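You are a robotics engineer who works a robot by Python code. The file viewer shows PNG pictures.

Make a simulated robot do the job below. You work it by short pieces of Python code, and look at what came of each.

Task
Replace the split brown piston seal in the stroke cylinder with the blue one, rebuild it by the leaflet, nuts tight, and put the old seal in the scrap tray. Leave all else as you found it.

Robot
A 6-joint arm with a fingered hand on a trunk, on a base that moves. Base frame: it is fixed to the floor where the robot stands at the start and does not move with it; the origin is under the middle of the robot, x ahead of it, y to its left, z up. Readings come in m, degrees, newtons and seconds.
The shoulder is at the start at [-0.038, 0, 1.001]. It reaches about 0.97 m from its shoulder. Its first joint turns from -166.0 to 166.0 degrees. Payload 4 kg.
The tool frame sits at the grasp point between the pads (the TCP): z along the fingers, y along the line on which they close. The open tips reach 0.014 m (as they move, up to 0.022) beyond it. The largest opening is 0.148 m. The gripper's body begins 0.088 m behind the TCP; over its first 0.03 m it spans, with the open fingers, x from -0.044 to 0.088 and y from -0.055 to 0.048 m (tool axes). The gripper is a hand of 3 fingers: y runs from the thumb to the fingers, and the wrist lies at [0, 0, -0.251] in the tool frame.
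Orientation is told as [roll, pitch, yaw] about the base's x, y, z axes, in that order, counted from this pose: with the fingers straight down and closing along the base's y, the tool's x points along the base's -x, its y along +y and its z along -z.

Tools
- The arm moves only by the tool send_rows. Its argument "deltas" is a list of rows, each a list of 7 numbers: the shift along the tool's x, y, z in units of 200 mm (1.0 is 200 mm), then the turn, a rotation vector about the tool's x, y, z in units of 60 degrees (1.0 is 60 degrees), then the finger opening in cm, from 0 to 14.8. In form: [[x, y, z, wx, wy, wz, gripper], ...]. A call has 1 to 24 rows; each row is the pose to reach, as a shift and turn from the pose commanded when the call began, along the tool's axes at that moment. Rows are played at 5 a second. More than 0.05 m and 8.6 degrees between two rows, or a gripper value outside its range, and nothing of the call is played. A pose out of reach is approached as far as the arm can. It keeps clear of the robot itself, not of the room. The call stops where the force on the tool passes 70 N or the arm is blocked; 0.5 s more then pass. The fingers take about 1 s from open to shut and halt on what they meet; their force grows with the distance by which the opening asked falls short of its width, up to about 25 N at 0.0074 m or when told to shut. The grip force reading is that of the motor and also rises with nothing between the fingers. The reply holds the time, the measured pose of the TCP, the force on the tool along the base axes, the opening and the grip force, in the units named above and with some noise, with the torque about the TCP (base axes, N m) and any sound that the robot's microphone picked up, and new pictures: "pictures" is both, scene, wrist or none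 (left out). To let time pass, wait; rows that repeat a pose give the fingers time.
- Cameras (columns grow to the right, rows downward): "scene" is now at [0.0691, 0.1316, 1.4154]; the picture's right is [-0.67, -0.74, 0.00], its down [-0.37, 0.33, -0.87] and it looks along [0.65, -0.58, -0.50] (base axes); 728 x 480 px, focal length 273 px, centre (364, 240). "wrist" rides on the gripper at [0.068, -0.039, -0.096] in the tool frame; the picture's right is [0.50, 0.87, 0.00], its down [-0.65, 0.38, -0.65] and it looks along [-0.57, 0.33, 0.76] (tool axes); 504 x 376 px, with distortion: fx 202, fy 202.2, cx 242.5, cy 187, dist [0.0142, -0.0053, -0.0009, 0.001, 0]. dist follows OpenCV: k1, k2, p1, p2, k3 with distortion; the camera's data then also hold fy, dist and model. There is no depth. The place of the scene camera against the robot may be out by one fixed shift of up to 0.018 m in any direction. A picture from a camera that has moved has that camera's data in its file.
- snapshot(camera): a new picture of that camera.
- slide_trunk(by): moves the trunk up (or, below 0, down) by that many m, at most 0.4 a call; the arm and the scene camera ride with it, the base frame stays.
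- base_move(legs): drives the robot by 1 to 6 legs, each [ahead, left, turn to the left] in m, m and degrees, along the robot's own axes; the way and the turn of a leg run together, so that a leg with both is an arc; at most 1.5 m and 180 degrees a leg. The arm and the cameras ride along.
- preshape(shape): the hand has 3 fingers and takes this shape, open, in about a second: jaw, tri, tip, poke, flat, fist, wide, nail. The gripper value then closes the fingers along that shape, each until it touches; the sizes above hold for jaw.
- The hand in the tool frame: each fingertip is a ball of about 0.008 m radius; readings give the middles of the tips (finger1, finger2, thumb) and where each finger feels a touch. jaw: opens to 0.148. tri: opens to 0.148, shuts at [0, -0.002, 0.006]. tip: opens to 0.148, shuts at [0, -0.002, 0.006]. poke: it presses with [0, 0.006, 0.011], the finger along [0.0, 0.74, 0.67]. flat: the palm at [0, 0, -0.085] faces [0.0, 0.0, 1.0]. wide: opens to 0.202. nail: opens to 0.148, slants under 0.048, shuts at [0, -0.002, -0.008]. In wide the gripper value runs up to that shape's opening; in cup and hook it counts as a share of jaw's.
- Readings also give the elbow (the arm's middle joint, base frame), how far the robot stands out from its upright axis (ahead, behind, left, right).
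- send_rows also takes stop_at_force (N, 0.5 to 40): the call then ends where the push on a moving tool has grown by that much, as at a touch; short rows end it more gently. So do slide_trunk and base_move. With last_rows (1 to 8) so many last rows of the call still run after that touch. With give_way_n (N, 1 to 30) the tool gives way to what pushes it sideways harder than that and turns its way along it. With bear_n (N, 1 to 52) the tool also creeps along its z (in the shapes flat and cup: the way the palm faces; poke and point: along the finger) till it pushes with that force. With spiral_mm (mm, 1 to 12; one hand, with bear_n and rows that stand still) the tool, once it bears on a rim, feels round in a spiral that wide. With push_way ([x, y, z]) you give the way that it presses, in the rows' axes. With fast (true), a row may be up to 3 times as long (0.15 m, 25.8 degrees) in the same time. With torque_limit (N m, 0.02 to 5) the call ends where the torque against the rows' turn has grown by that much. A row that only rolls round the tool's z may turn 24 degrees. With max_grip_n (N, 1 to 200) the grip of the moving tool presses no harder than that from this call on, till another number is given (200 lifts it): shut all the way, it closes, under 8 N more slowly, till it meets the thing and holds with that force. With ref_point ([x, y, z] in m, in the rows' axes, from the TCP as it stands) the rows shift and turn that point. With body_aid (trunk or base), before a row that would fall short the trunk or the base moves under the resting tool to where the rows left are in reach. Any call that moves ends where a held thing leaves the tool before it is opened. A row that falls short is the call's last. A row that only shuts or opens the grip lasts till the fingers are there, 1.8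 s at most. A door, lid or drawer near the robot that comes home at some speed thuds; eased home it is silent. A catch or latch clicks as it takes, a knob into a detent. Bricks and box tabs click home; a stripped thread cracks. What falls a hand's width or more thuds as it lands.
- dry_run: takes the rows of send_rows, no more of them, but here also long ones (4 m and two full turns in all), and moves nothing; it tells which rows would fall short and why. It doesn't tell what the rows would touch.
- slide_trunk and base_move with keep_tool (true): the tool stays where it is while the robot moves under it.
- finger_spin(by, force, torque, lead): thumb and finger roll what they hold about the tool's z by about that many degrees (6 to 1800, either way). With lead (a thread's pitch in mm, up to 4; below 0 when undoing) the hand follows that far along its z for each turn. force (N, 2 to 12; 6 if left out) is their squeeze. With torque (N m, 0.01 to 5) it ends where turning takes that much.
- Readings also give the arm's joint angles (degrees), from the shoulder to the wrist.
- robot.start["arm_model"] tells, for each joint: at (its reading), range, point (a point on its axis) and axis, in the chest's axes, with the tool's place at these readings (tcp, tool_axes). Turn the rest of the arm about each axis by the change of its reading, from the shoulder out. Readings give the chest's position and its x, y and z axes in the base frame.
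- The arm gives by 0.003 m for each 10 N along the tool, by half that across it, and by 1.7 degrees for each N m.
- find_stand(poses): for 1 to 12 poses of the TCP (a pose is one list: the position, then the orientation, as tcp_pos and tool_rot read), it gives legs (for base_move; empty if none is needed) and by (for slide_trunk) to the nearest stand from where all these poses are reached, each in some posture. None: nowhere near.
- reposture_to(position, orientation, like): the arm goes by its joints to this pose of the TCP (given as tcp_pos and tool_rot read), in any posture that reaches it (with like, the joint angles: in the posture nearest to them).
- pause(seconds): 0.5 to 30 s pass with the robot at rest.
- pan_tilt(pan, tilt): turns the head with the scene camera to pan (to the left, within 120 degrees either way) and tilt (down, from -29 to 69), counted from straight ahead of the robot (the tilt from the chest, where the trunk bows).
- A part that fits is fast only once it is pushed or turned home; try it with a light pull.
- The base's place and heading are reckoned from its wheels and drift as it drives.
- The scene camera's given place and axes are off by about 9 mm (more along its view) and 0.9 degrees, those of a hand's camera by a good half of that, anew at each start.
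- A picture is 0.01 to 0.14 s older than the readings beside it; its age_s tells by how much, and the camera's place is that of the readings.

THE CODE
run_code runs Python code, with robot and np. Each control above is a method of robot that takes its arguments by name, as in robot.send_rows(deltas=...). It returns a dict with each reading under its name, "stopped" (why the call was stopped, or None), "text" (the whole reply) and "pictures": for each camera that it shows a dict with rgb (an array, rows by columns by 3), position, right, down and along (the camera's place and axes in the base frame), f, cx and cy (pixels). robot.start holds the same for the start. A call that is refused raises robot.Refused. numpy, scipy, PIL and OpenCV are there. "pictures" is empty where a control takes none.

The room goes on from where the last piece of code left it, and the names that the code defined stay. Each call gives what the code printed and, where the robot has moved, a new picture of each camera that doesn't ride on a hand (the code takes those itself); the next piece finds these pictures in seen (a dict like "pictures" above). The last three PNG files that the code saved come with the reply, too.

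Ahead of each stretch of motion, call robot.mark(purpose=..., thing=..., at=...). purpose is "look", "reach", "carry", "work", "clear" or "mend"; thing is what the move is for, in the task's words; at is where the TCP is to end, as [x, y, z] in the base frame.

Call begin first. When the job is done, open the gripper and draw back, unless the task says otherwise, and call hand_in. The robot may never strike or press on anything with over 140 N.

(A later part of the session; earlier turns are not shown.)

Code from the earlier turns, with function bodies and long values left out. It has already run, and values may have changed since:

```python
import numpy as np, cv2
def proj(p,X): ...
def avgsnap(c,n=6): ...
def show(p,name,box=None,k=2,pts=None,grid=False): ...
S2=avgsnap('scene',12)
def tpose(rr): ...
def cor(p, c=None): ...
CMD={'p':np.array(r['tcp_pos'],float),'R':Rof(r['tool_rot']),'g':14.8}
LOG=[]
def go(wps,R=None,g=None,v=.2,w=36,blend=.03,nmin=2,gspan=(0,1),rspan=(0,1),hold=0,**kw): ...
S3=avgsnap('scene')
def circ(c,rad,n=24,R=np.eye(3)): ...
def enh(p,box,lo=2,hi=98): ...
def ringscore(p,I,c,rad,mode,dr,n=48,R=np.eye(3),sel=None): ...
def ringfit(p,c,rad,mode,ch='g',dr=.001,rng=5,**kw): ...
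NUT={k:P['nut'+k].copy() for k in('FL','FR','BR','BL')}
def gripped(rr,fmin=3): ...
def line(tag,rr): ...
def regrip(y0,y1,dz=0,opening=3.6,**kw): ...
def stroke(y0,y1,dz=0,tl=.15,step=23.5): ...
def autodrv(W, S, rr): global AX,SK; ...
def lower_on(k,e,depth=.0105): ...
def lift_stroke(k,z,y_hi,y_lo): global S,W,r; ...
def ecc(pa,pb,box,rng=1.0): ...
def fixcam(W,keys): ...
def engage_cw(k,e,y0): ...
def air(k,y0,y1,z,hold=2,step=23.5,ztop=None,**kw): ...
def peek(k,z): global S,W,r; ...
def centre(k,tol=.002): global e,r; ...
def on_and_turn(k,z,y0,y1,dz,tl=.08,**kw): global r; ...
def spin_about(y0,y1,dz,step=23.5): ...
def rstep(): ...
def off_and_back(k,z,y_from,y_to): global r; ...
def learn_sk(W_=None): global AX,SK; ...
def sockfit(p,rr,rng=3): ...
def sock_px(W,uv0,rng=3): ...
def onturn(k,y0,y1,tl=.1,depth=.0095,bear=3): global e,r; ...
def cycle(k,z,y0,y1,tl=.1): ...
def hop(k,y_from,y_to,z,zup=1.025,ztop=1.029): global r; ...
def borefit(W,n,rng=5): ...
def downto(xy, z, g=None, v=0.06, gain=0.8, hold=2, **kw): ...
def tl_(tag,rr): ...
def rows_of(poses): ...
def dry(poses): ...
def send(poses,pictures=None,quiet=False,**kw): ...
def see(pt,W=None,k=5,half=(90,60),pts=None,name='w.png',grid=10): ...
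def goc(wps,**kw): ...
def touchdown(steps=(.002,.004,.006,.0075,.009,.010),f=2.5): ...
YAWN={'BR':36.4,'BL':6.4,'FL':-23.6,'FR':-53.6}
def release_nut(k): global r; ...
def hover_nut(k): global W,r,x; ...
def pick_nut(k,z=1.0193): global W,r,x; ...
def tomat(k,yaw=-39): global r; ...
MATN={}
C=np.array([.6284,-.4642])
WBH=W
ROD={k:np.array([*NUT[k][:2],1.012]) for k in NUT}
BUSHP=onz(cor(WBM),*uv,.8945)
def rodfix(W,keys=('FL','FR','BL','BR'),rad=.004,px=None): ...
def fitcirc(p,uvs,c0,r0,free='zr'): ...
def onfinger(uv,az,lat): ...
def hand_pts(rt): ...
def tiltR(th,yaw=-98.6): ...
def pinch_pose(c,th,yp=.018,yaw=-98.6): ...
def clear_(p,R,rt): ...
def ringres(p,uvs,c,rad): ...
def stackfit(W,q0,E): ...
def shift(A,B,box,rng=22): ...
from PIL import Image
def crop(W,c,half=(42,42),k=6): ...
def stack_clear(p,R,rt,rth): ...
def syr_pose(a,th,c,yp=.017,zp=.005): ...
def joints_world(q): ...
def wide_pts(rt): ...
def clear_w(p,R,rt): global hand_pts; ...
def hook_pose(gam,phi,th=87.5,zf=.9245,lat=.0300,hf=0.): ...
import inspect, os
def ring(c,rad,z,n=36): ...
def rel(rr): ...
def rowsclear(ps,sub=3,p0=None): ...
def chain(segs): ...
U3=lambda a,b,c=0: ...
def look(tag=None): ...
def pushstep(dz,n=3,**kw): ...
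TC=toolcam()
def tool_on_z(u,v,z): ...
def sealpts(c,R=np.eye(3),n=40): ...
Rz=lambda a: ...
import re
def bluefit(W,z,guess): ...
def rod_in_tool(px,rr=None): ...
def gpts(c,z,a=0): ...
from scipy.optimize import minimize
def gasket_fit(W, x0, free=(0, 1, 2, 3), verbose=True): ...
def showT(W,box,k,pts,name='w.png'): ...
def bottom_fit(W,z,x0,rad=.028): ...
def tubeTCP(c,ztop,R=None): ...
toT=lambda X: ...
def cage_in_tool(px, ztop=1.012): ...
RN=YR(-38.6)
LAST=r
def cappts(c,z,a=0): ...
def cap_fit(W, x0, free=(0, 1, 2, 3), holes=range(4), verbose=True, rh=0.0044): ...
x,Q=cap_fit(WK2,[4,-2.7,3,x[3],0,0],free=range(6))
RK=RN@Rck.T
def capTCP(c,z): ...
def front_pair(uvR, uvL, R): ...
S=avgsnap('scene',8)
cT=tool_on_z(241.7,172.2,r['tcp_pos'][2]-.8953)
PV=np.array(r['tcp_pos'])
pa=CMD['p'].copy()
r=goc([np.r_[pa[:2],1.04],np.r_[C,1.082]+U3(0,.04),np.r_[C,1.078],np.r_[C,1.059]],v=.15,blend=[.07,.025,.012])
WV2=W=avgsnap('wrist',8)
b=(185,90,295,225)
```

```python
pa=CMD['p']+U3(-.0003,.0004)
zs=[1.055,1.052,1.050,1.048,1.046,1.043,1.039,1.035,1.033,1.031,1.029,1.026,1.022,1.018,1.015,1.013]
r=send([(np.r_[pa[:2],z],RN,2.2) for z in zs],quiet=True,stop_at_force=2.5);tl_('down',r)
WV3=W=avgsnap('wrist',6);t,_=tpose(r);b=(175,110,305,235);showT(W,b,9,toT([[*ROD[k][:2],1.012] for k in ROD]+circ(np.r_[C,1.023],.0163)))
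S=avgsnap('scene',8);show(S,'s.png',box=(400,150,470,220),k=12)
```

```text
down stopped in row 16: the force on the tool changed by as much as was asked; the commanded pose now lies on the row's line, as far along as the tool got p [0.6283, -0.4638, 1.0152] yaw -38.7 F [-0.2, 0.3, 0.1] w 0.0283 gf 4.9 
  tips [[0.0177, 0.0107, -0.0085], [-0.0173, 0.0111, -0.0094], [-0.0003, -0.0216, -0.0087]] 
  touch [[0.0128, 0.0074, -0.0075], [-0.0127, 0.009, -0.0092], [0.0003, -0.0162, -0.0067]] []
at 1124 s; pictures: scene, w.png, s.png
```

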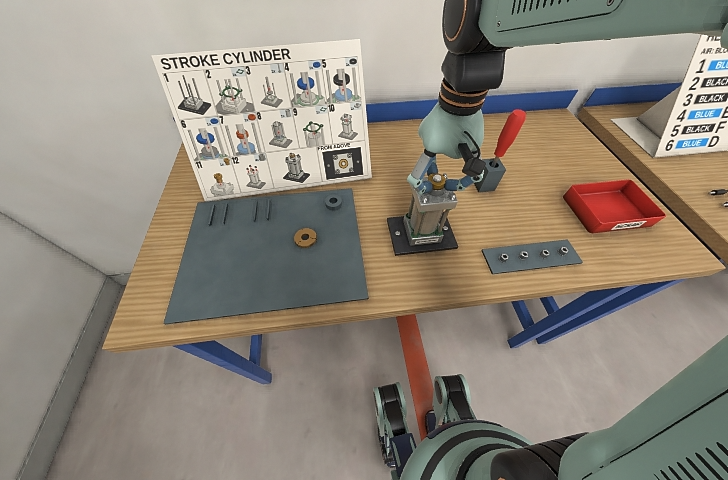

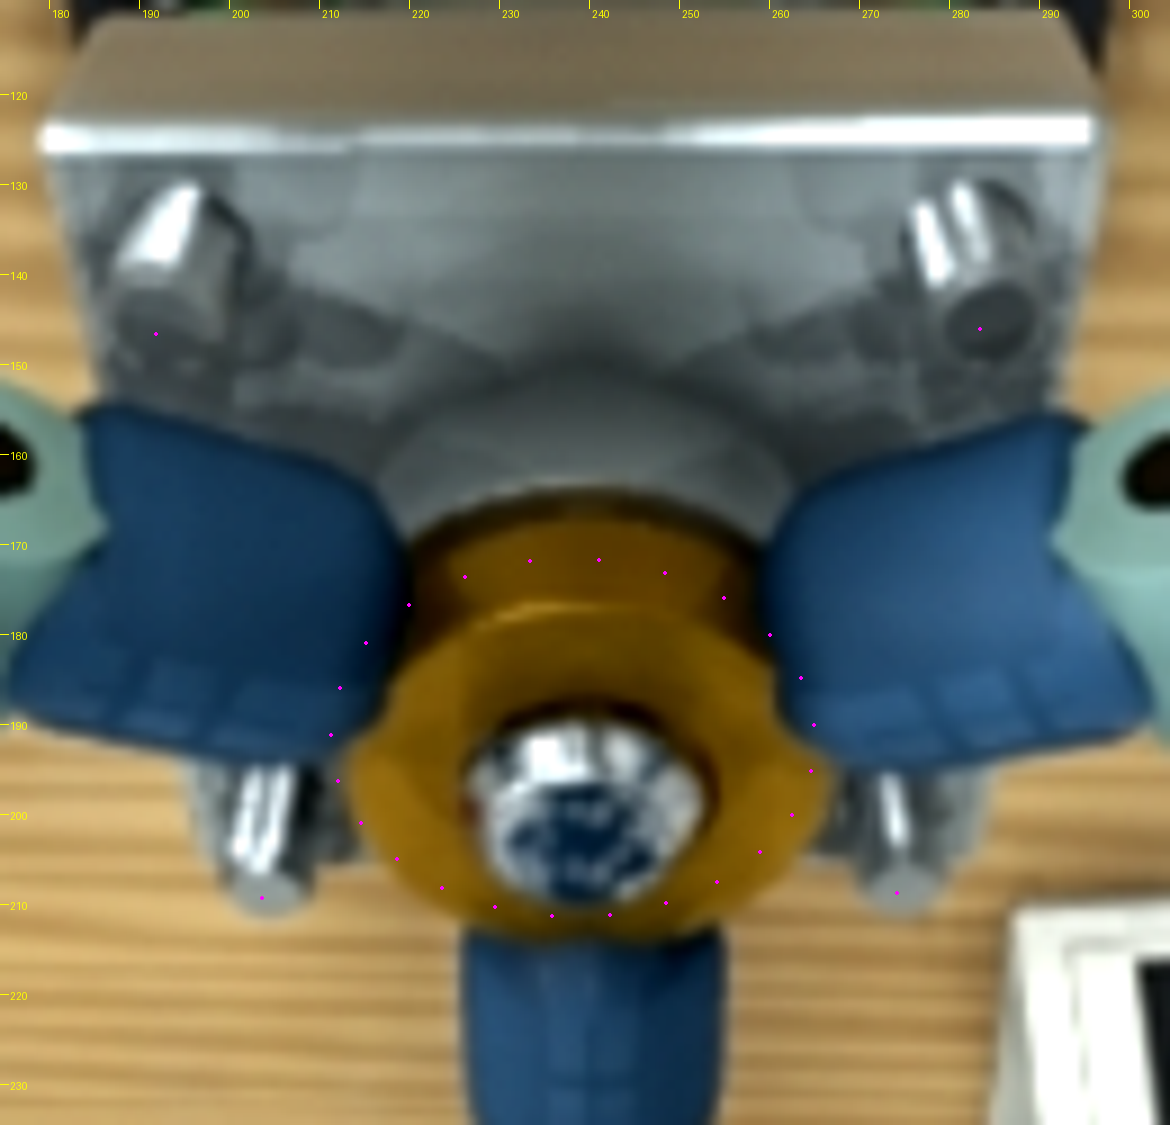

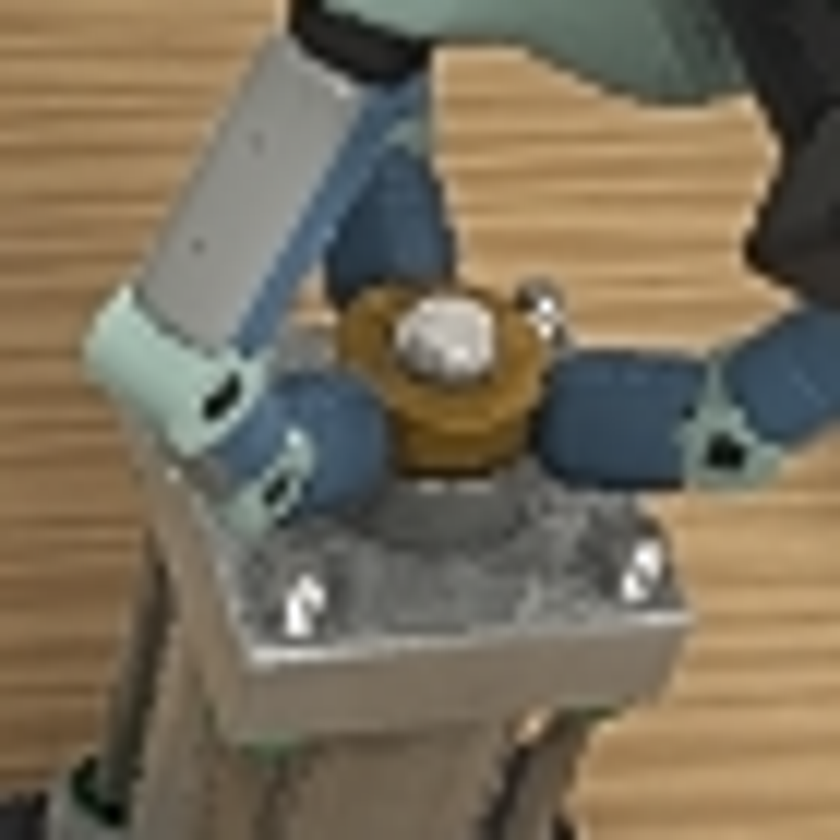

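```python
robot.mark(purpose='clear',thing='brass bush',at=list(np.round(np.r_[CMD['p'][:2],1.05],4)))
pa=CMD['p'].copy()
r=send([(pa+[0,0,z],RN,g) for z,g in [(0,2.9),(0,3.6),(.001,4.4),(.008,4.6),(.02,4.6),(.032,4.6),(.036,4.6)]],quiet=True);tl_('open',r)
WV4=W=avgsnap('wrist',8);t,_=tpose(r);b=(185,95,295,205);showT(W,b,9,toT([[*ROD[k][:2],1.012] for k in ROD]+circ(np.r_[C,1.023],.0163)+circ(np.r_[C,1.032],.006,12)))
show(cor(enh(WBH,b)),'a.png',box=b,k=9,pts=[[*ROD[k][:2],1.012] for k in ROD]+circ(np.r_[C,1.023],.0163)+circ(np.r_[C,1.032],.006,12))
print(MATN,YAWN,NUT,ROD)
```

```text
open None p [0.6275, -0.462, 1.0505] yaw -38.7 F [-1.2, -0.3, 0.7] w 0.0471 gf 0.0 
  tips [[0.0265, 0.015, -0.008], [-0.026, 0.0157, -0.0078], [0.0001, -0.0313, -0.0076]] 
  touch None []
{'BR': array([ 0.4947, -0.7348,  0.877 ]), 'BL': array([ 0.4996, -0.6922,  0.877 ]), 'FL': array([ 0.5077, -0.6475,  0.877 ]), 'FR': array([ 0.5149, -0.6033,  0.877 ])} {'BR': 36.4, 'BL': 6.4, 'FL': -23.6, 'FR': -53.6} {'FL': array([ 0.6067, -0.4348,  1.0188]), 'FR': array([ 0.599 , -0.4859,  1.018 ]), 'BR': array([ 0.6502, -0.4936,  1.0185]), 'BL': array([ 0.6578, -0.4425,  1.0185])} {'FL': array([ 0.6067, -0.4348,  1.012 ]), 'FR': array([ 0.599 , -0.4859,  1.012 ]), 'BR': array([ 0.6502, -0.4936,  1.012 ]), 'BL': array([ 0.6578, -0.4425,  1.012 ])}
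at 1127 s; pictures: scene, w.png, a.png
```

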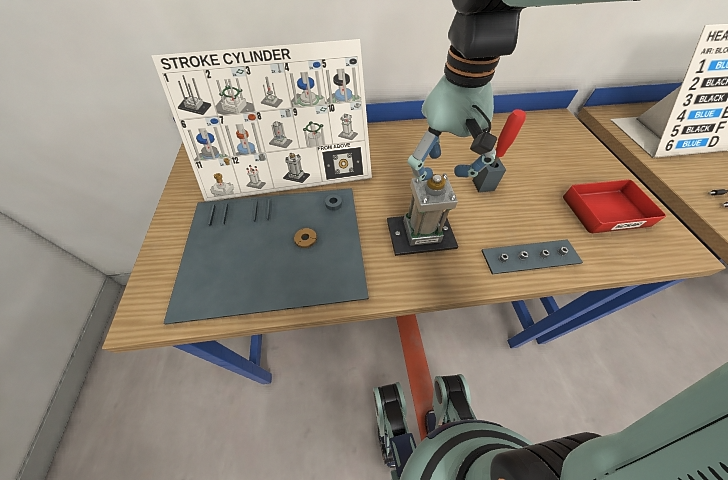

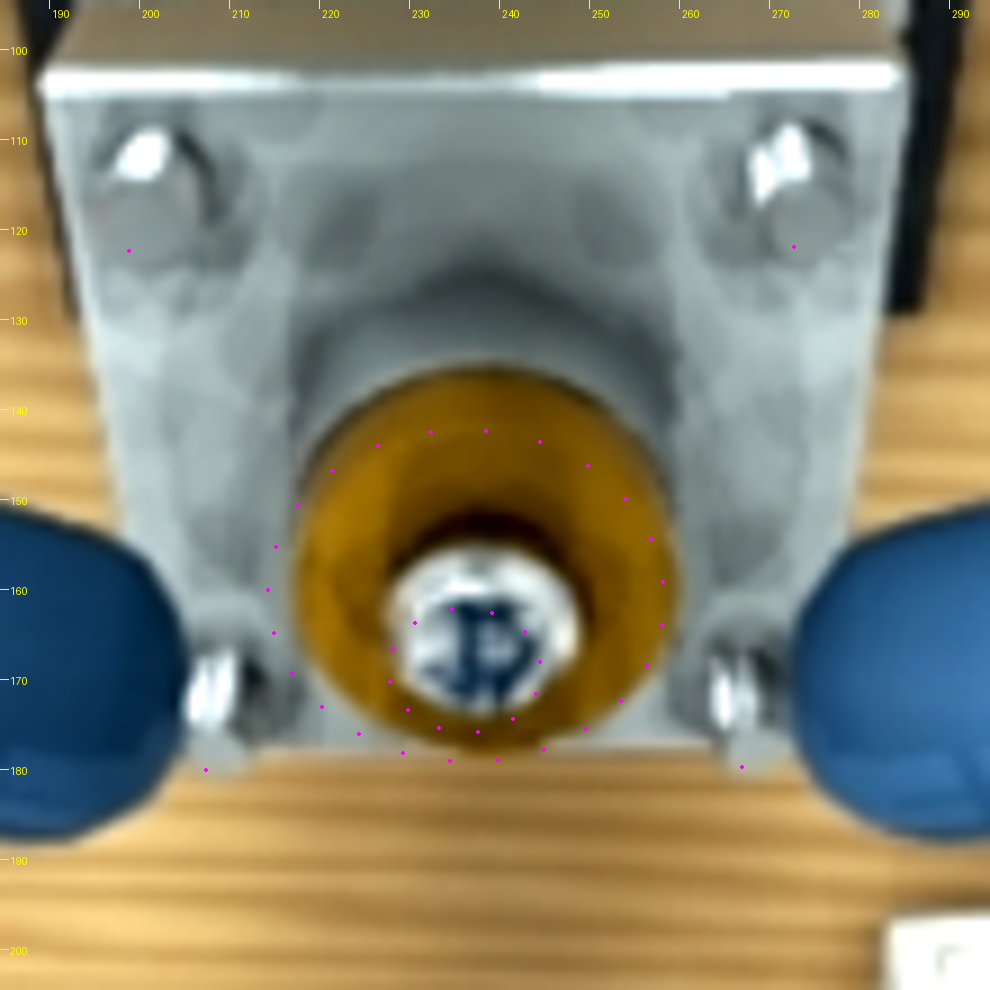

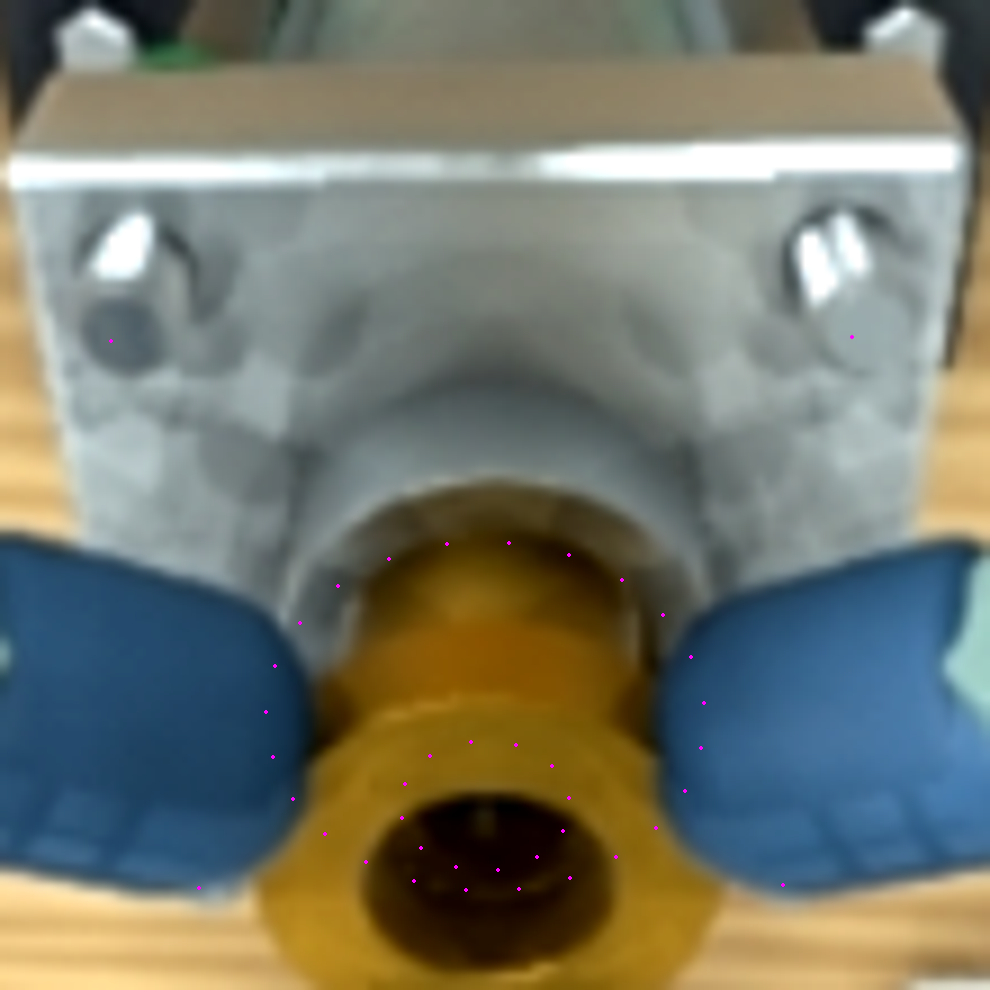

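```python
for k in ['WB0','WB1','WV4']:
    p=globals()[k];print(k,np.round(p['position'],4),np.round(p['along'],3))
S=avgsnap('scene',12)
M=Image.new('RGB',(1500,1000))
for i,k in enumerate(['WB0','WB1','WV4']):
    p=cor(globals()[k]);u,v=proj(p,[*C,1.02])[0];bx=(int(u-40),int(v-42),int(u+40),int(v+38));show(cor(enh(globals()[k],bx)),'t.png',box=bx,k=6,pts=circ(np.r_[C,1.023],.016)+circ(np.r_[C,1.032],.006,12)+[[*ROD[j][:2],1.012] for j in ROD]);M.paste(Image.open('t.png'),(i*500,0))
for i,p in enumerate([S2,S3,S]):
    u,v=proj(cor(p),[*C,1.01])[0];bx=(int(u-20),int(v-20),int(u+20),int(v+20));show(cor(p),'t.png',box=bx,k=12,pts=[[*C,1.023],[*C,1.032]]);M.paste(Image.open('t.png'),(i*500,500))
os.remove('t.png');M.save('a.png')
```

```text
WB0 [ 0.55   -0.4523  1.1499] [ 0.645 -0.097 -0.758]
WB1 [ 0.5522 -0.4531  1.1237] [ 0.648 -0.097 -0.755]
WV4 [ 0.5511 -0.4499  1.1479] [ 0.646 -0.1   -0.756]
at 1127 s; pictures: a.png
```

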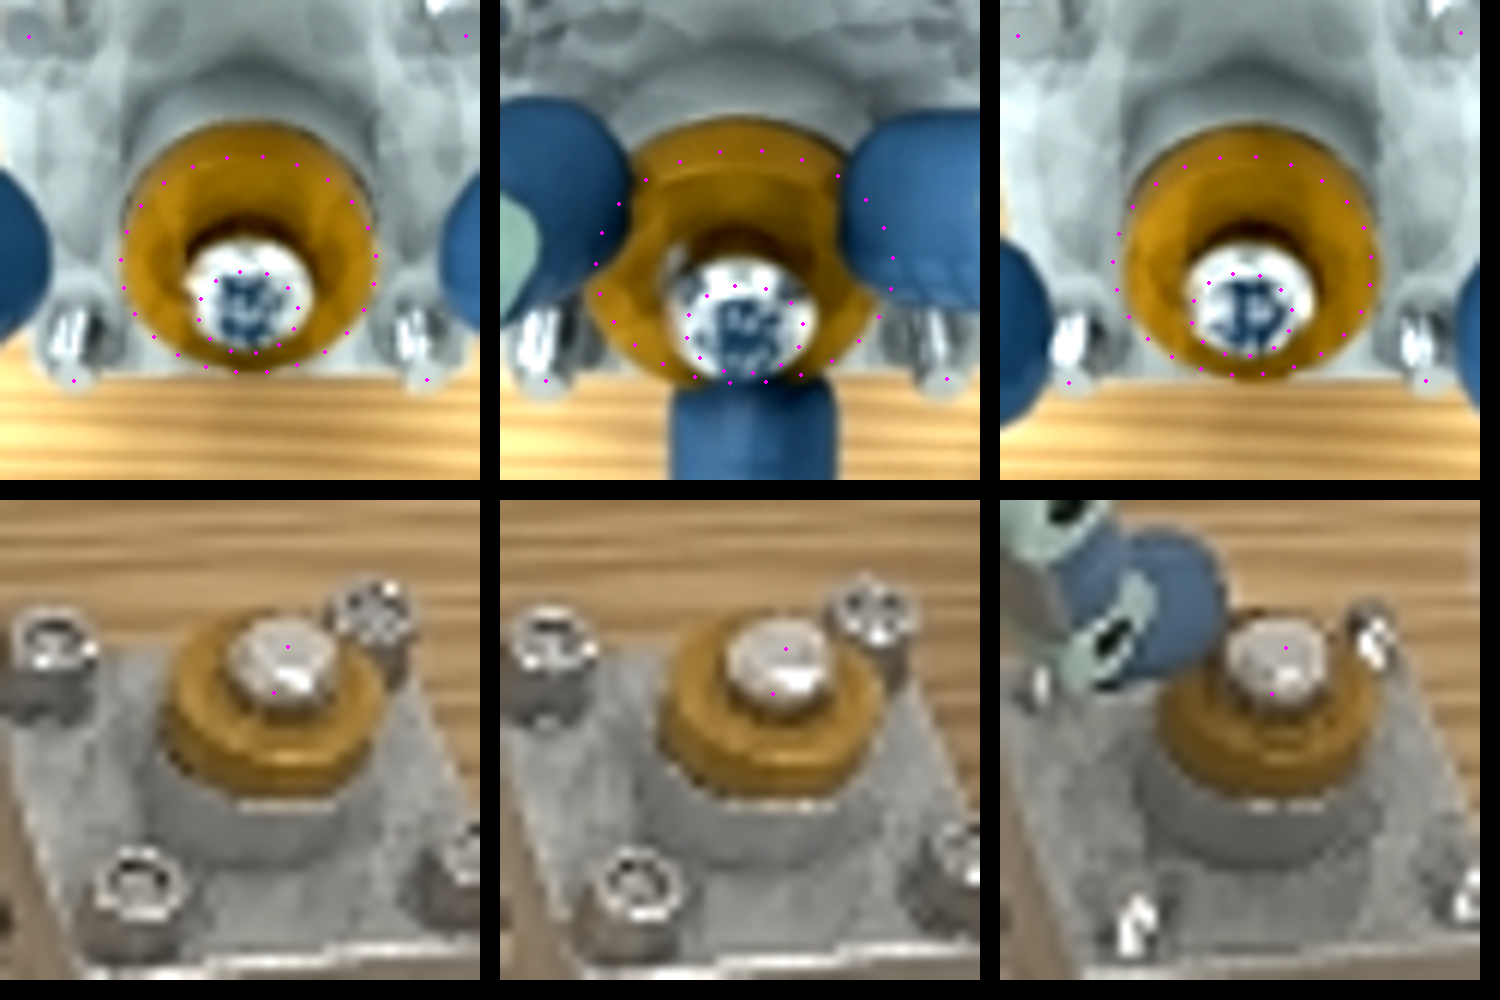

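```python
def to_nut(k,first=False,yaw=-39):
    global r,W,x
    n=MATN[k];robot.mark(purpose='reach',thing='nut on the small mat',at=[float(n[0]),float(n[1]),.88]);p=CMD['p'].copy()
    if first:
        r=goc([[p[0],p[1],1.07],[*n[:2],1.04],[*n[:2],.96]],R=yaw,g=14.8,v=.2,blend=[.02,.05]);r=robot.preshape(shape='tip');globals()['LAST']=r;CMD['g']=14.8
        r=goc([[*n[:2],.90]],g=2.6,gspan=(0,.6),v=.06,hold=1)
    else:
        r=goc([[p[0],p[1],1.065],[.55,min(p[1],-.50),1.065],[*n[:2],.98],[*n[:2],.90]],R=yaw,g=2.6,v=.22,blend=[.02,.04,.05],rspan=(.15,.8),hold=1)
    tl_('hover',r);W=see(n,pts=circ(n,.0039,12),k=8,half=(60,50));x,s=borefit(W,n);print(x,s,'tcp-nut',tpose(r)[0]-x)
to_nut('FR',True)
```

```text
hover None p [0.5147, -0.6041, 0.8995] yaw -39.3 F [-0.3, -0.3, -0.5] w 0.0332 gf 5.0 
  tips [[0.0203, 0.0126, 0.0055], [-0.0205, 0.0119, 0.0062], [0.0005, -0.0263, 0.0066]] 
  touch None []
Traceback (most recent call last):
  File "code288", line 10, in <module>
    to_nut('FR',True)
    ~~~~~~^^^^^^^^^^^
  File "code288", line 9, in to_nut
    tl_('hover',r);W=see(n,pts=circ(n,.0039,12),k=8,half=(60,50));x,s=borefit(W,n);print(x,s,'tcp-nut',tpose(r)[0]-x)
                                                                      ~~~~~~~^^^^^
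  File "code131", line 4, in borefit
    p=cor(W);uv,d,s=ringfit(p,n,.0039,'out','g',dr=.001,rng=rng);return onz(p,*uv,n[2]),s
                    ~~~~~~~^^^^^^^^^^^^^^^^^^^^^^^^^^^^^^^^^^^^^
  File "code32", line 25, in ringfit
    d,s=best(ringscore(p,chan(p,ch),c,rad,mode,dr,**kw),rng);return proj(p,c)[0]+d,d,s
        ~~~~^^^^^^^^^^^^^^^^^^^^^^^^^^^^^^^^^^^^^^^^^^^^^^^^
TypeError: 'list' object is not callable
at 1132 s; pictures: scene, w.png
```

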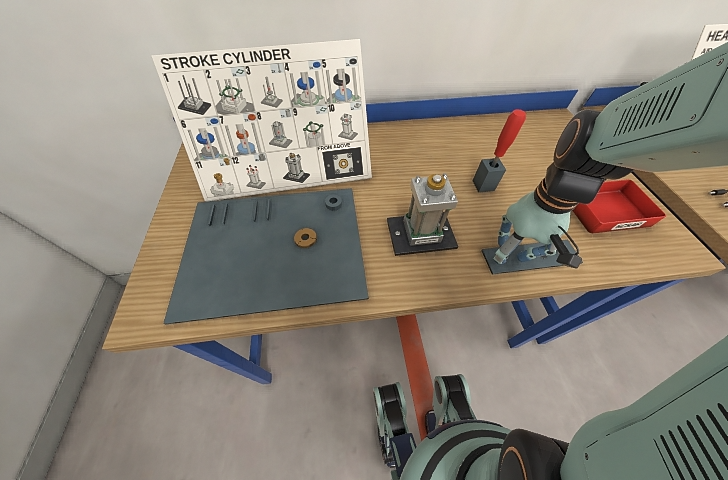

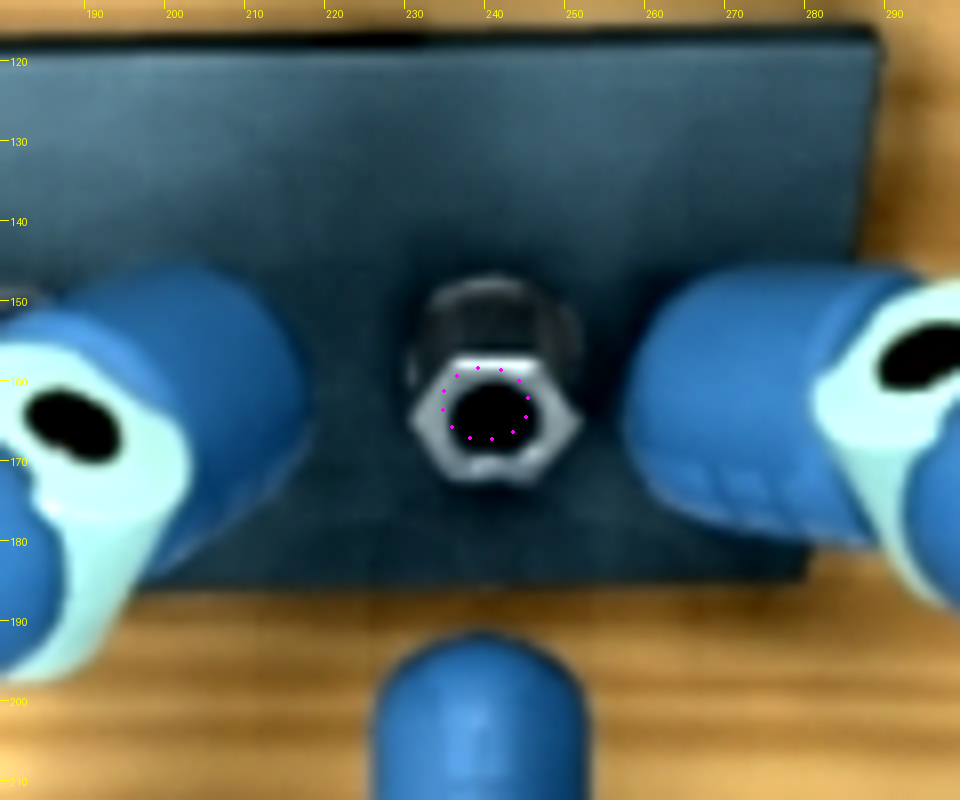

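```python
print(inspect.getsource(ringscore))
import types,ast
for nm,fn in list(globals().items()):
    if isinstance(fn,types.FunctionType) and fn.__code__.co_filename.startswith('code'):
        try: src=inspect.getsource(fn)
        except Exception: continue
        try: tr_=ast.parse(src.strip())
        except Exception: continue
        loc=set(fn.__code__.co_varnames)|set(fn.__code__.co_cellvars)
        called={n_.func.id for n_ in ast.walk(tr_) if isinstance(n_,ast.Call) and isinstance(n_.func,ast.Name)}
        bad=[c_ for c_ in called if c_ in globals() and c_ not in loc and not callable(globals()[c_])]
        if bad: print(nm,bad)
import linecache
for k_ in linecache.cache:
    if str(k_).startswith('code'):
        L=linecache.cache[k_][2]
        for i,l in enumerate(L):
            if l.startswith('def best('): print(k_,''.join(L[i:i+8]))
```

```text
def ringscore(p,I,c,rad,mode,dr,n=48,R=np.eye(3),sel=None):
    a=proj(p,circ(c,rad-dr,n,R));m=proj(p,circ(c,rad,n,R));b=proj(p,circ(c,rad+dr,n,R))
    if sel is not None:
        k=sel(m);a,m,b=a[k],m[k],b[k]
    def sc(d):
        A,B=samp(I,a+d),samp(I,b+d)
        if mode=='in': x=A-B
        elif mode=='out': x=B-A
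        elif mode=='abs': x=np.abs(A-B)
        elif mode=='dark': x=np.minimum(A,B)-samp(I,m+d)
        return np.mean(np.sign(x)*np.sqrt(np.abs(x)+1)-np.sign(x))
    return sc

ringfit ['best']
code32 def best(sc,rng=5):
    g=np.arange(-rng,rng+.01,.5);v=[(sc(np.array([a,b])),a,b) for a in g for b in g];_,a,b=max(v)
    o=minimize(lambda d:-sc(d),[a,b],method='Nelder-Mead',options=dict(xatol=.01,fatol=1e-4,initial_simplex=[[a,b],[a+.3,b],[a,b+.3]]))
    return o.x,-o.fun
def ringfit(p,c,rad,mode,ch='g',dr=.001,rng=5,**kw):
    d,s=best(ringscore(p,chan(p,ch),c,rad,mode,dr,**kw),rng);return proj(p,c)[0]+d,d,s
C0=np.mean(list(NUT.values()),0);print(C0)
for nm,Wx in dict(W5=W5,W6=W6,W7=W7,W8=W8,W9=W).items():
at 1132 s; pictures: none, as the robot has not moved
```

```python
def best(sc,rng=5):
    g=np.arange(-rng,rng+.01,.5);v=[(sc(np.array([a,b])),a,b) for a in g for b in g];_,a,b=max(v)
    o=minimize(lambda d:-sc(d),[a,b],method='Nelder-Mead',options=dict(xatol=.01,fatol=1e-4,initial_simplex=[[a,b],[a+.3,b],[a,b+.3]]))
    return o.x,-o.fun
def nut_in_tool(W,z,guess=(0,0),rng=5):
    q=dict(TC);q['rgb']=W['rgb'];uv,d,s=ringfit(q,np.r_[guess,z],.0039,'out','g',dr=.001,rng=rng);return tool_on_z(*uv,z),s
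zt=r['tcp_pos'][2]
for zn in (.877,.878,.879,.880):
    c,s=nut_in_tool(W,zt-zn);o=proj(TC,circ(np.r_[c[:2],zt-.8655],.0075,72));print(zn,np.round(c*1e3,1),round(s,1),'foot v',round(o[:,1].min(),1),'(146.8) width',round(o[:,0].min(),1),round(o[:,0].max(),1))
for tx in LOG:
    if re.search(r'tcp_pos: \[0.(49|50|51)\d*, -0.[67]\d*, 0.8[78]',tx):
        g=lambda k:(re.search(k+r': (.*)',tx) or [0,''])[1];print(g('tcp_pos'),g('wrist_force'),g('width'),g('finger_force'),g('fingertips'),g('touch'))
```

```text
0.877 [ 0.6  1.6 22.5] 6.5 foot v 147.5 (146.8) width 231.5 251.1
0.878 [ 1.2  1.2 21.5] 6.5 foot v 146.7 (146.8) width 231.4 251.1
0.879 [ 1.8  0.9 20.5] 6.5 foot v 145.8 (146.8) width 231.4 251.1
0.88 [ 2.4  0.5 19.5] 6.5 foot v 145.0 (146.8) width 231.4 251.2
[0.4955, -0.7359, 0.887] [0.1, 0.9, 0.0] 0.0123 3.3 [[0.0124, 0.0062, 0.0044], [-0.0113, 0.0055, 0.0048], [-0.0004, -0.0116, 0.005]] [[0.0066, 0.0046, 0.0052], [-0.0059, 0.0014, 0.0055], [0.0, -0.0061, 0.0044]]
[0.4942, -0.7342, 0.8803] [-0.3, 0.2, 0.2] 0.013 3.0 [[0.0122, 0.0072, 0.005], [-0.0117, 0.0046, 0.0052], [-0.0004, -0.0116, 0.005]] [[0.0064, 0.0036, 0.0055], [-0.0065, 0.0011, 0.0049], [0.0, -0.0058, 0.0056]]
[0.5011, -0.6904, 0.8875] [-0.8, -0.3, 0.7] 0.0126 3.6 [[0.0116, 0.0072, 0.0062], [-0.0102, 0.005, 0.0045], [-0.0003, -0.0135, 0.006]] [[0.0054, 0.0036, 0.0055], [-0.0044, 0.0017, 0.005], [0.0003, -0.0077, 0.0053]]
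[0.501, -0.6905, 0.88] [-0.1, -0.1, 1.0] 0.0126 4.3 [[0.0116, 0.0072, 0.0062], [-0.0102, 0.005, 0.0045], [-0.0003, -0.0135, 0.006]] [[0.0055, 0.0032, 0.0049], [-0.0042, 0.0019, 0.0049], [-0.0003, -0.0079, 0.007]]
[0.5102, -0.6449, 0.8845] [-0.5, -0.2, -0.4] 0.0164 4.7 [[0.0111, 0.0067, 0.0041], [-0.0113, 0.0065, 0.0029], [0.0, -0.0138, 0.0057]] [[0.0048, 0.0035, 0.0043], [-0.0045, 0.0031, 0.0036], [-0.0003, -0.0076, 0.0044]]
[0.5099, -0.646, 0.8797] [-1.1, -0.1, 1.8] 0.0164 4.5 [[0.0111, 0.0067, 0.0041], [-0.0111, 0.007, 0.0045], [0.0004, -0.0127, 0.0052]] [[0.0057, 0.0039, 0.0038], [-0.0052, 0.0023, 0.0039], [0.0005, -0.0099, 0.0066]]
[0.5142, -0.6025, 0.886] [0.0, 0.3, -0.7] 0.0143 4.2 [[0.0106, 0.0058, 0.0047], [-0.0112, 0.0054, 0.0039], [0.0001, -0.0124, 0.0055]] [[0.0069, 0.0035, 0.0049], [-0.0046, 0.0032, 0.0044], [-0.0009, -0.0076, 0.0054]]
[0.5153, -0.6029, 0.8799] [0.1, -0.3, 1.4] 0.0146 5.2 [[0.0117, 0.007, 0.0045], [-0.0112, 0.0054, 0.0039], [0.0001, -0.0124, 0.0055]] [[0.0055, 0.0026, 0.0046], [-0.0057, 0.0025, 0.0039], [0.0002, -0.0069, 0.0052]]
at 1132 s; pictures: none, as the robot has not moved
```

```python
import inspect
W=avgsnap('wrist',6);t,R=tpose(LAST)
print(nut_in_tool(W,0.8995-0.878))
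show(W,'w.png')
S=avgsnap('scene',4);show(S,'s.png')
```

```text
(array([0.0012, 0.0012, 0.0215]), np.float64(6.443356279309694))
at 1132 s; pictures: w.png, s.png
```

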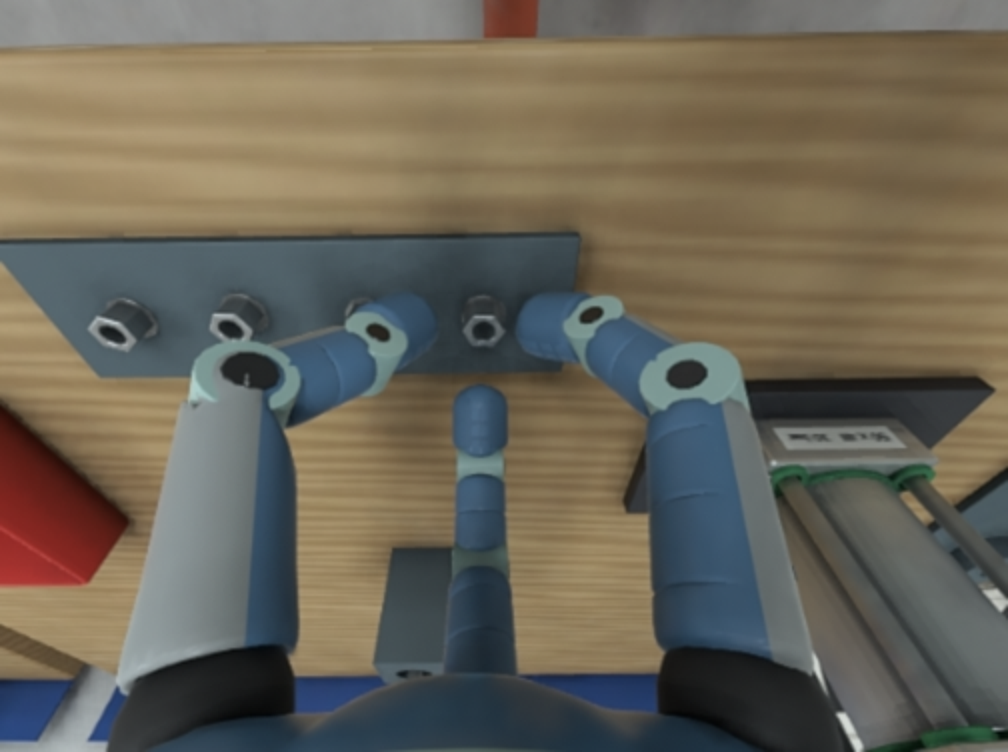

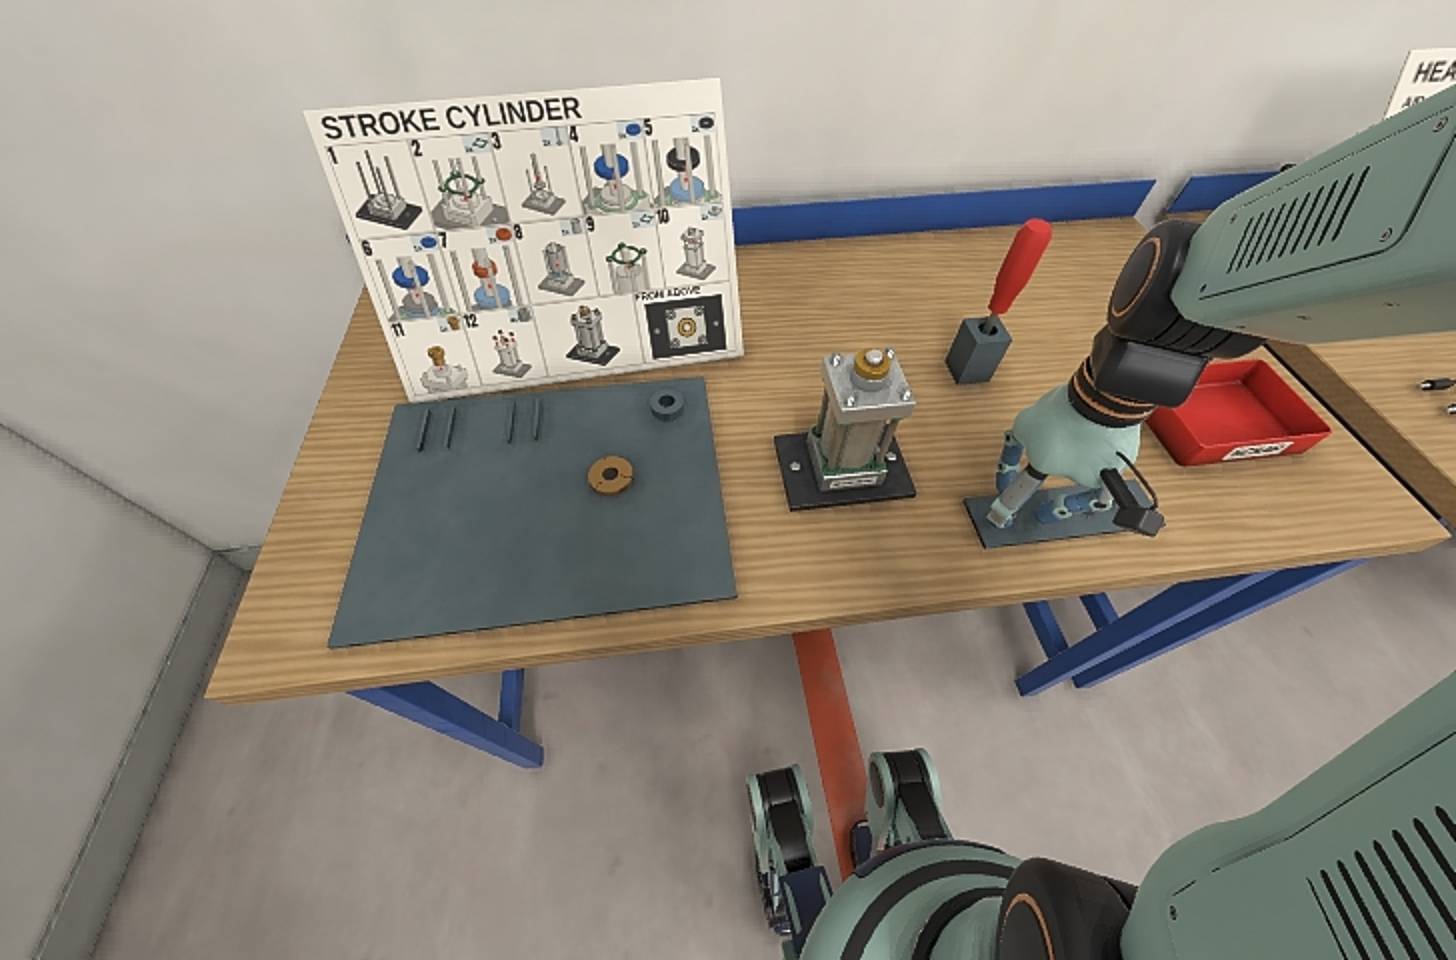

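```python
t,R=tpose(LAST);en,_=nut_in_tool(W,t[2]-.878);tgt=(t+R@en)[:2]
r=downto(tgt,.8818,gain=.6,hold=1,v=.05,stop_at_force=3);tl_('down',r)
W=avgsnap('wrist',6);t,R=tpose(r);en,s=nut_in_tool(W,t[2]-.878);print(en,s)
showT(W,(190,100,300,190),8,circ(en,.0039,12))
```

```text
down None p [0.5136, -0.6029, 0.8812] yaw -39.3 F [-0.7, 0.2, 1.0] w 0.0242 gf 0.0 
  tips [[0.0179, 0.0098, 0.006], [-0.0183, 0.0099, 0.0054], [-0.0002, -0.0213, 0.0065]] 
  touch [None, None, [-0.0007, -0.0229, 0.0148]] []
[-0.0003  0.0009  0.0032] 7.057507104294291
at 1133 s; pictures: scene, w.png
```

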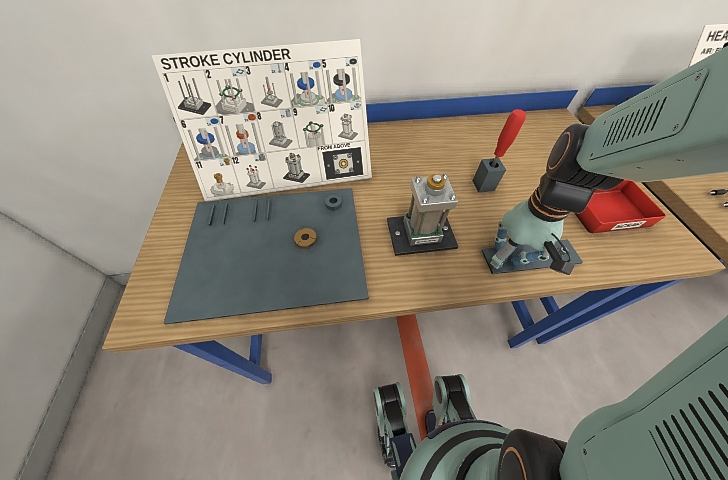

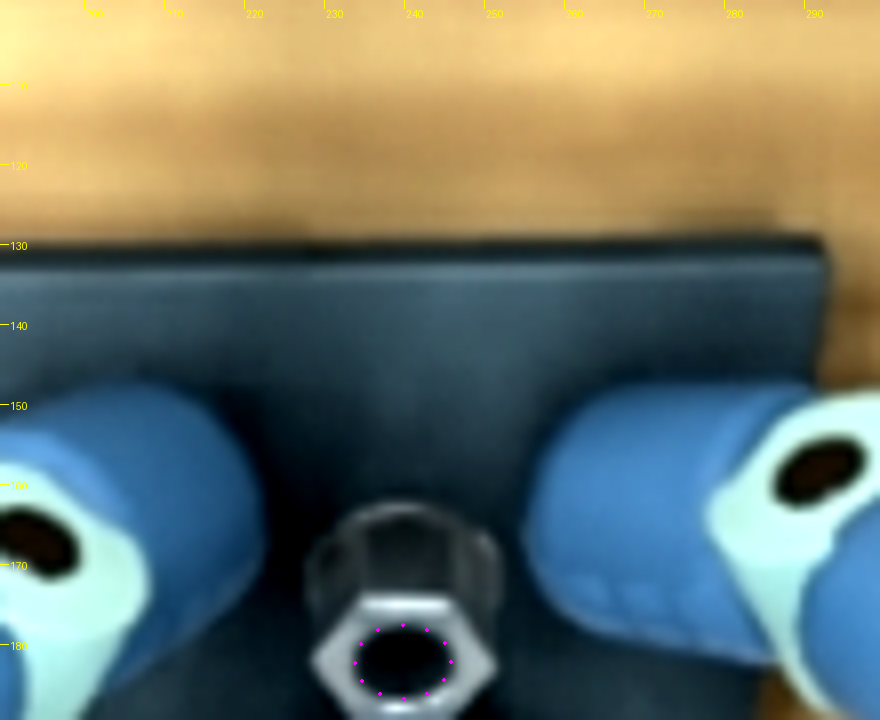

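```python
def grip_nut(en,dz=.0006):
    global r,W,t,R
    t,R=tpose(LAST);p=CMD['p']+np.r_[(R@en)[:2]*.55,dz]
    r=send([(p,CMD['R'],2.2),(p,CMD['R'],1.6)]+[(p,CMD['R'],1.0)]*2,max_grip_n=5,quiet=True);tl_('close',r)
    W=avgsnap('wrist',6);t,R=tpose(r);en,s=nut_in_tool(W,t[2]-.878);print(en,s)
    showT(W,(195,135,295,220),8,circ(en,.0039,12));return en
en=grip_nut(en)
```

```text
close None p [0.5155, -0.6017, 0.8813] yaw -39.3 F [0.15, -0.22, 0.16] w 0.016 gf 5.1 
  tips [[0.0112, 0.0065, 0.0039], [-0.0104, 0.006, 0.004], [-0.0004, -0.0122, 0.0056]] 
  touch [[0.006, 0.003, 0.0045], [-0.0058, 0.0028, 0.0046], [0.0, -0.0067, 0.0049]] []
[ 0.0005 -0.0002  0.0033] 5.569110546454833
at 1134 s; pictures: scene, w.png
```

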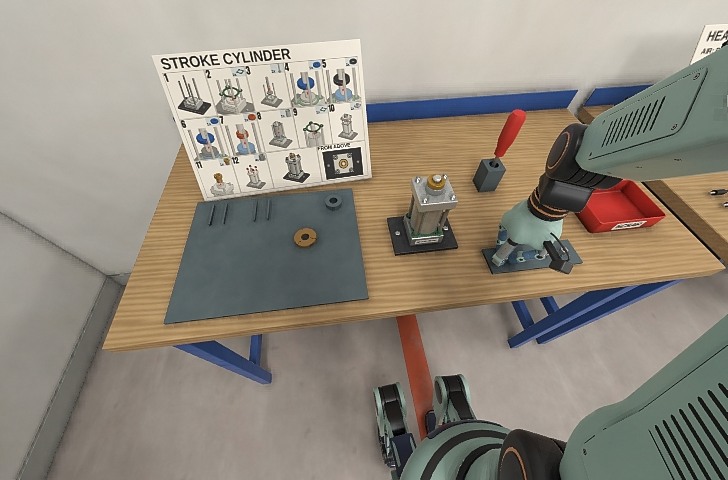

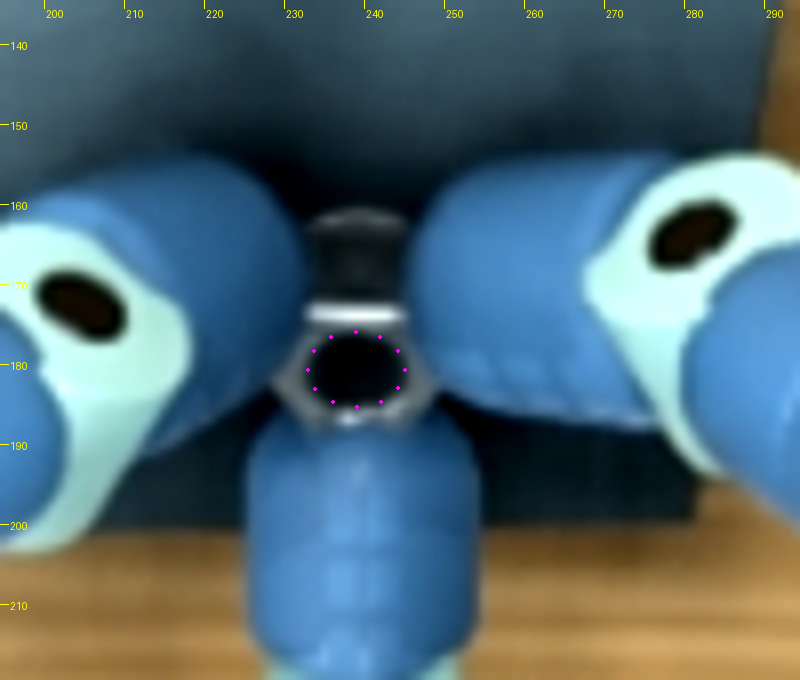

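```python
robot.mark(purpose='carry',thing='nut, onto the front right tie rod',at=[ROD['FR'][0],ROD['FR'][1],1.021])
p=CMD['p'].copy()
r=send([(p+[0,0,z],CMD['R'],1.0) for z in(.002,.006,.012,.02)],quiet=True);tl_('lift',r)
W=avgsnap('wrist',6);t,R=tpose(r);en,s=nut_in_tool(W,.0033);print(en,s)
showT(W,(195,135,295,220),8,circ(en,.0039,12))
print(ROD,NUT)
```

```text
lift None p [0.5138, -0.601, 0.9017] yaw -39.3 F [0.4, -0.3, 0.0] w 0.016 gf 5.4 
  tips [[0.0112, 0.0065, 0.0039], [-0.0104, 0.006, 0.004], [-0.0004, -0.0122, 0.0056]] 
  touch [[0.0056, 0.0028, 0.0042], [-0.0047, 0.0031, 0.0031], [-0.0011, -0.0069, 0.0048]] []
[ 0.0005 -0.0002  0.0033] 5.637434493413472
{'FL': array([ 0.6067, -0.4348,  1.012 ]), 'FR': array([ 0.599 , -0.4859,  1.012 ]), 'BR': array([ 0.6502, -0.4936,  1.012 ]), 'BL': array([ 0.6578, -0.4425,  1.012 ])} {'FL': array([ 0.6067, -0.4348,  1.0188]), 'FR': array([ 0.599 , -0.4859,  1.018 ]), 'BR': array([ 0.6502, -0.4936,  1.0185]), 'BL': array([ 0.6578, -0.4425,  1.0185])}
at 1136 s; pictures: scene, w.png
```

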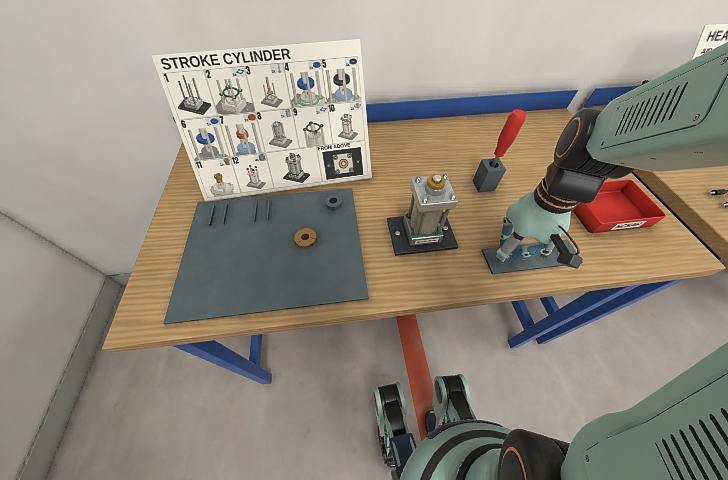

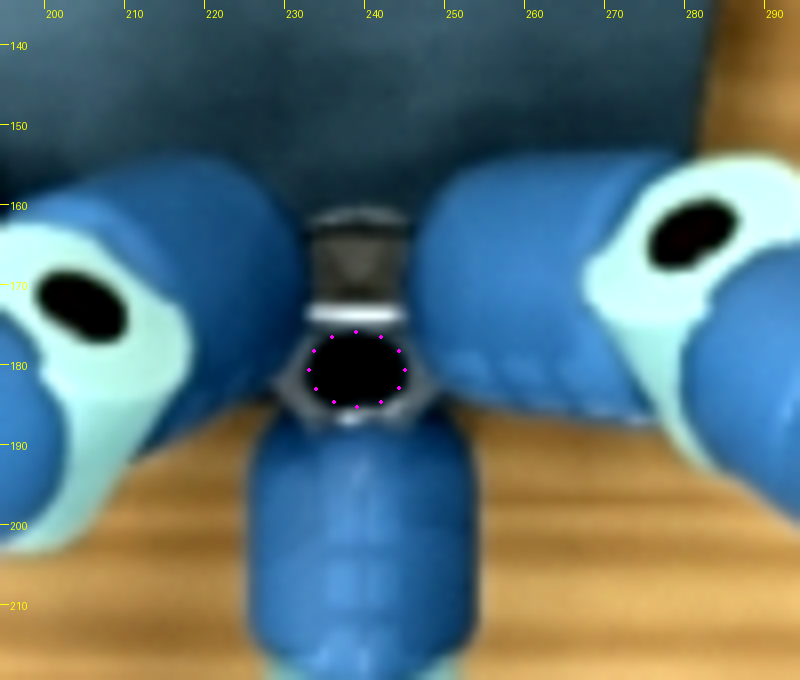

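```python
def nut_over(k,z=1.045):
    global r,W,t,R
    n=ROD[k];p=CMD['p'].copy()
    r=goc([[p[0],p[1],.96],[.545,max(p[1],-.63),1.07],[n[0],n[1],1.072],[n[0],n[1],z]],R=YAWN[k],v=.22,blend=[.04,.05,.02],hold=1);tl_('hover',r)
    W=avgsnap('wrist',8);t,R=tpose(r)
    P=[R.T@(ROD[j]-t) for j in ROD]
    showT(W,(170,40,330,200),6,sum([circ(x,.004,12) for x in P],[]))
nut_over('FR')
```

```text
hover None p [0.5984, -0.4855, 1.0449] yaw -53.5 F [0.8, -0.4, -0.3] w 0.0143 gf 4.8 
  tips [[0.011, 0.0062, 0.0053], [-0.0106, 0.0059, 0.0047], [-0.0004, -0.0122, 0.0056]] 
  touch [[0.0056, 0.0027, 0.0057], [-0.0046, 0.0022, 0.0061], [-0.0003, -0.0072, 0.0048]] []
at 1138 s; pictures: scene, w.png
```

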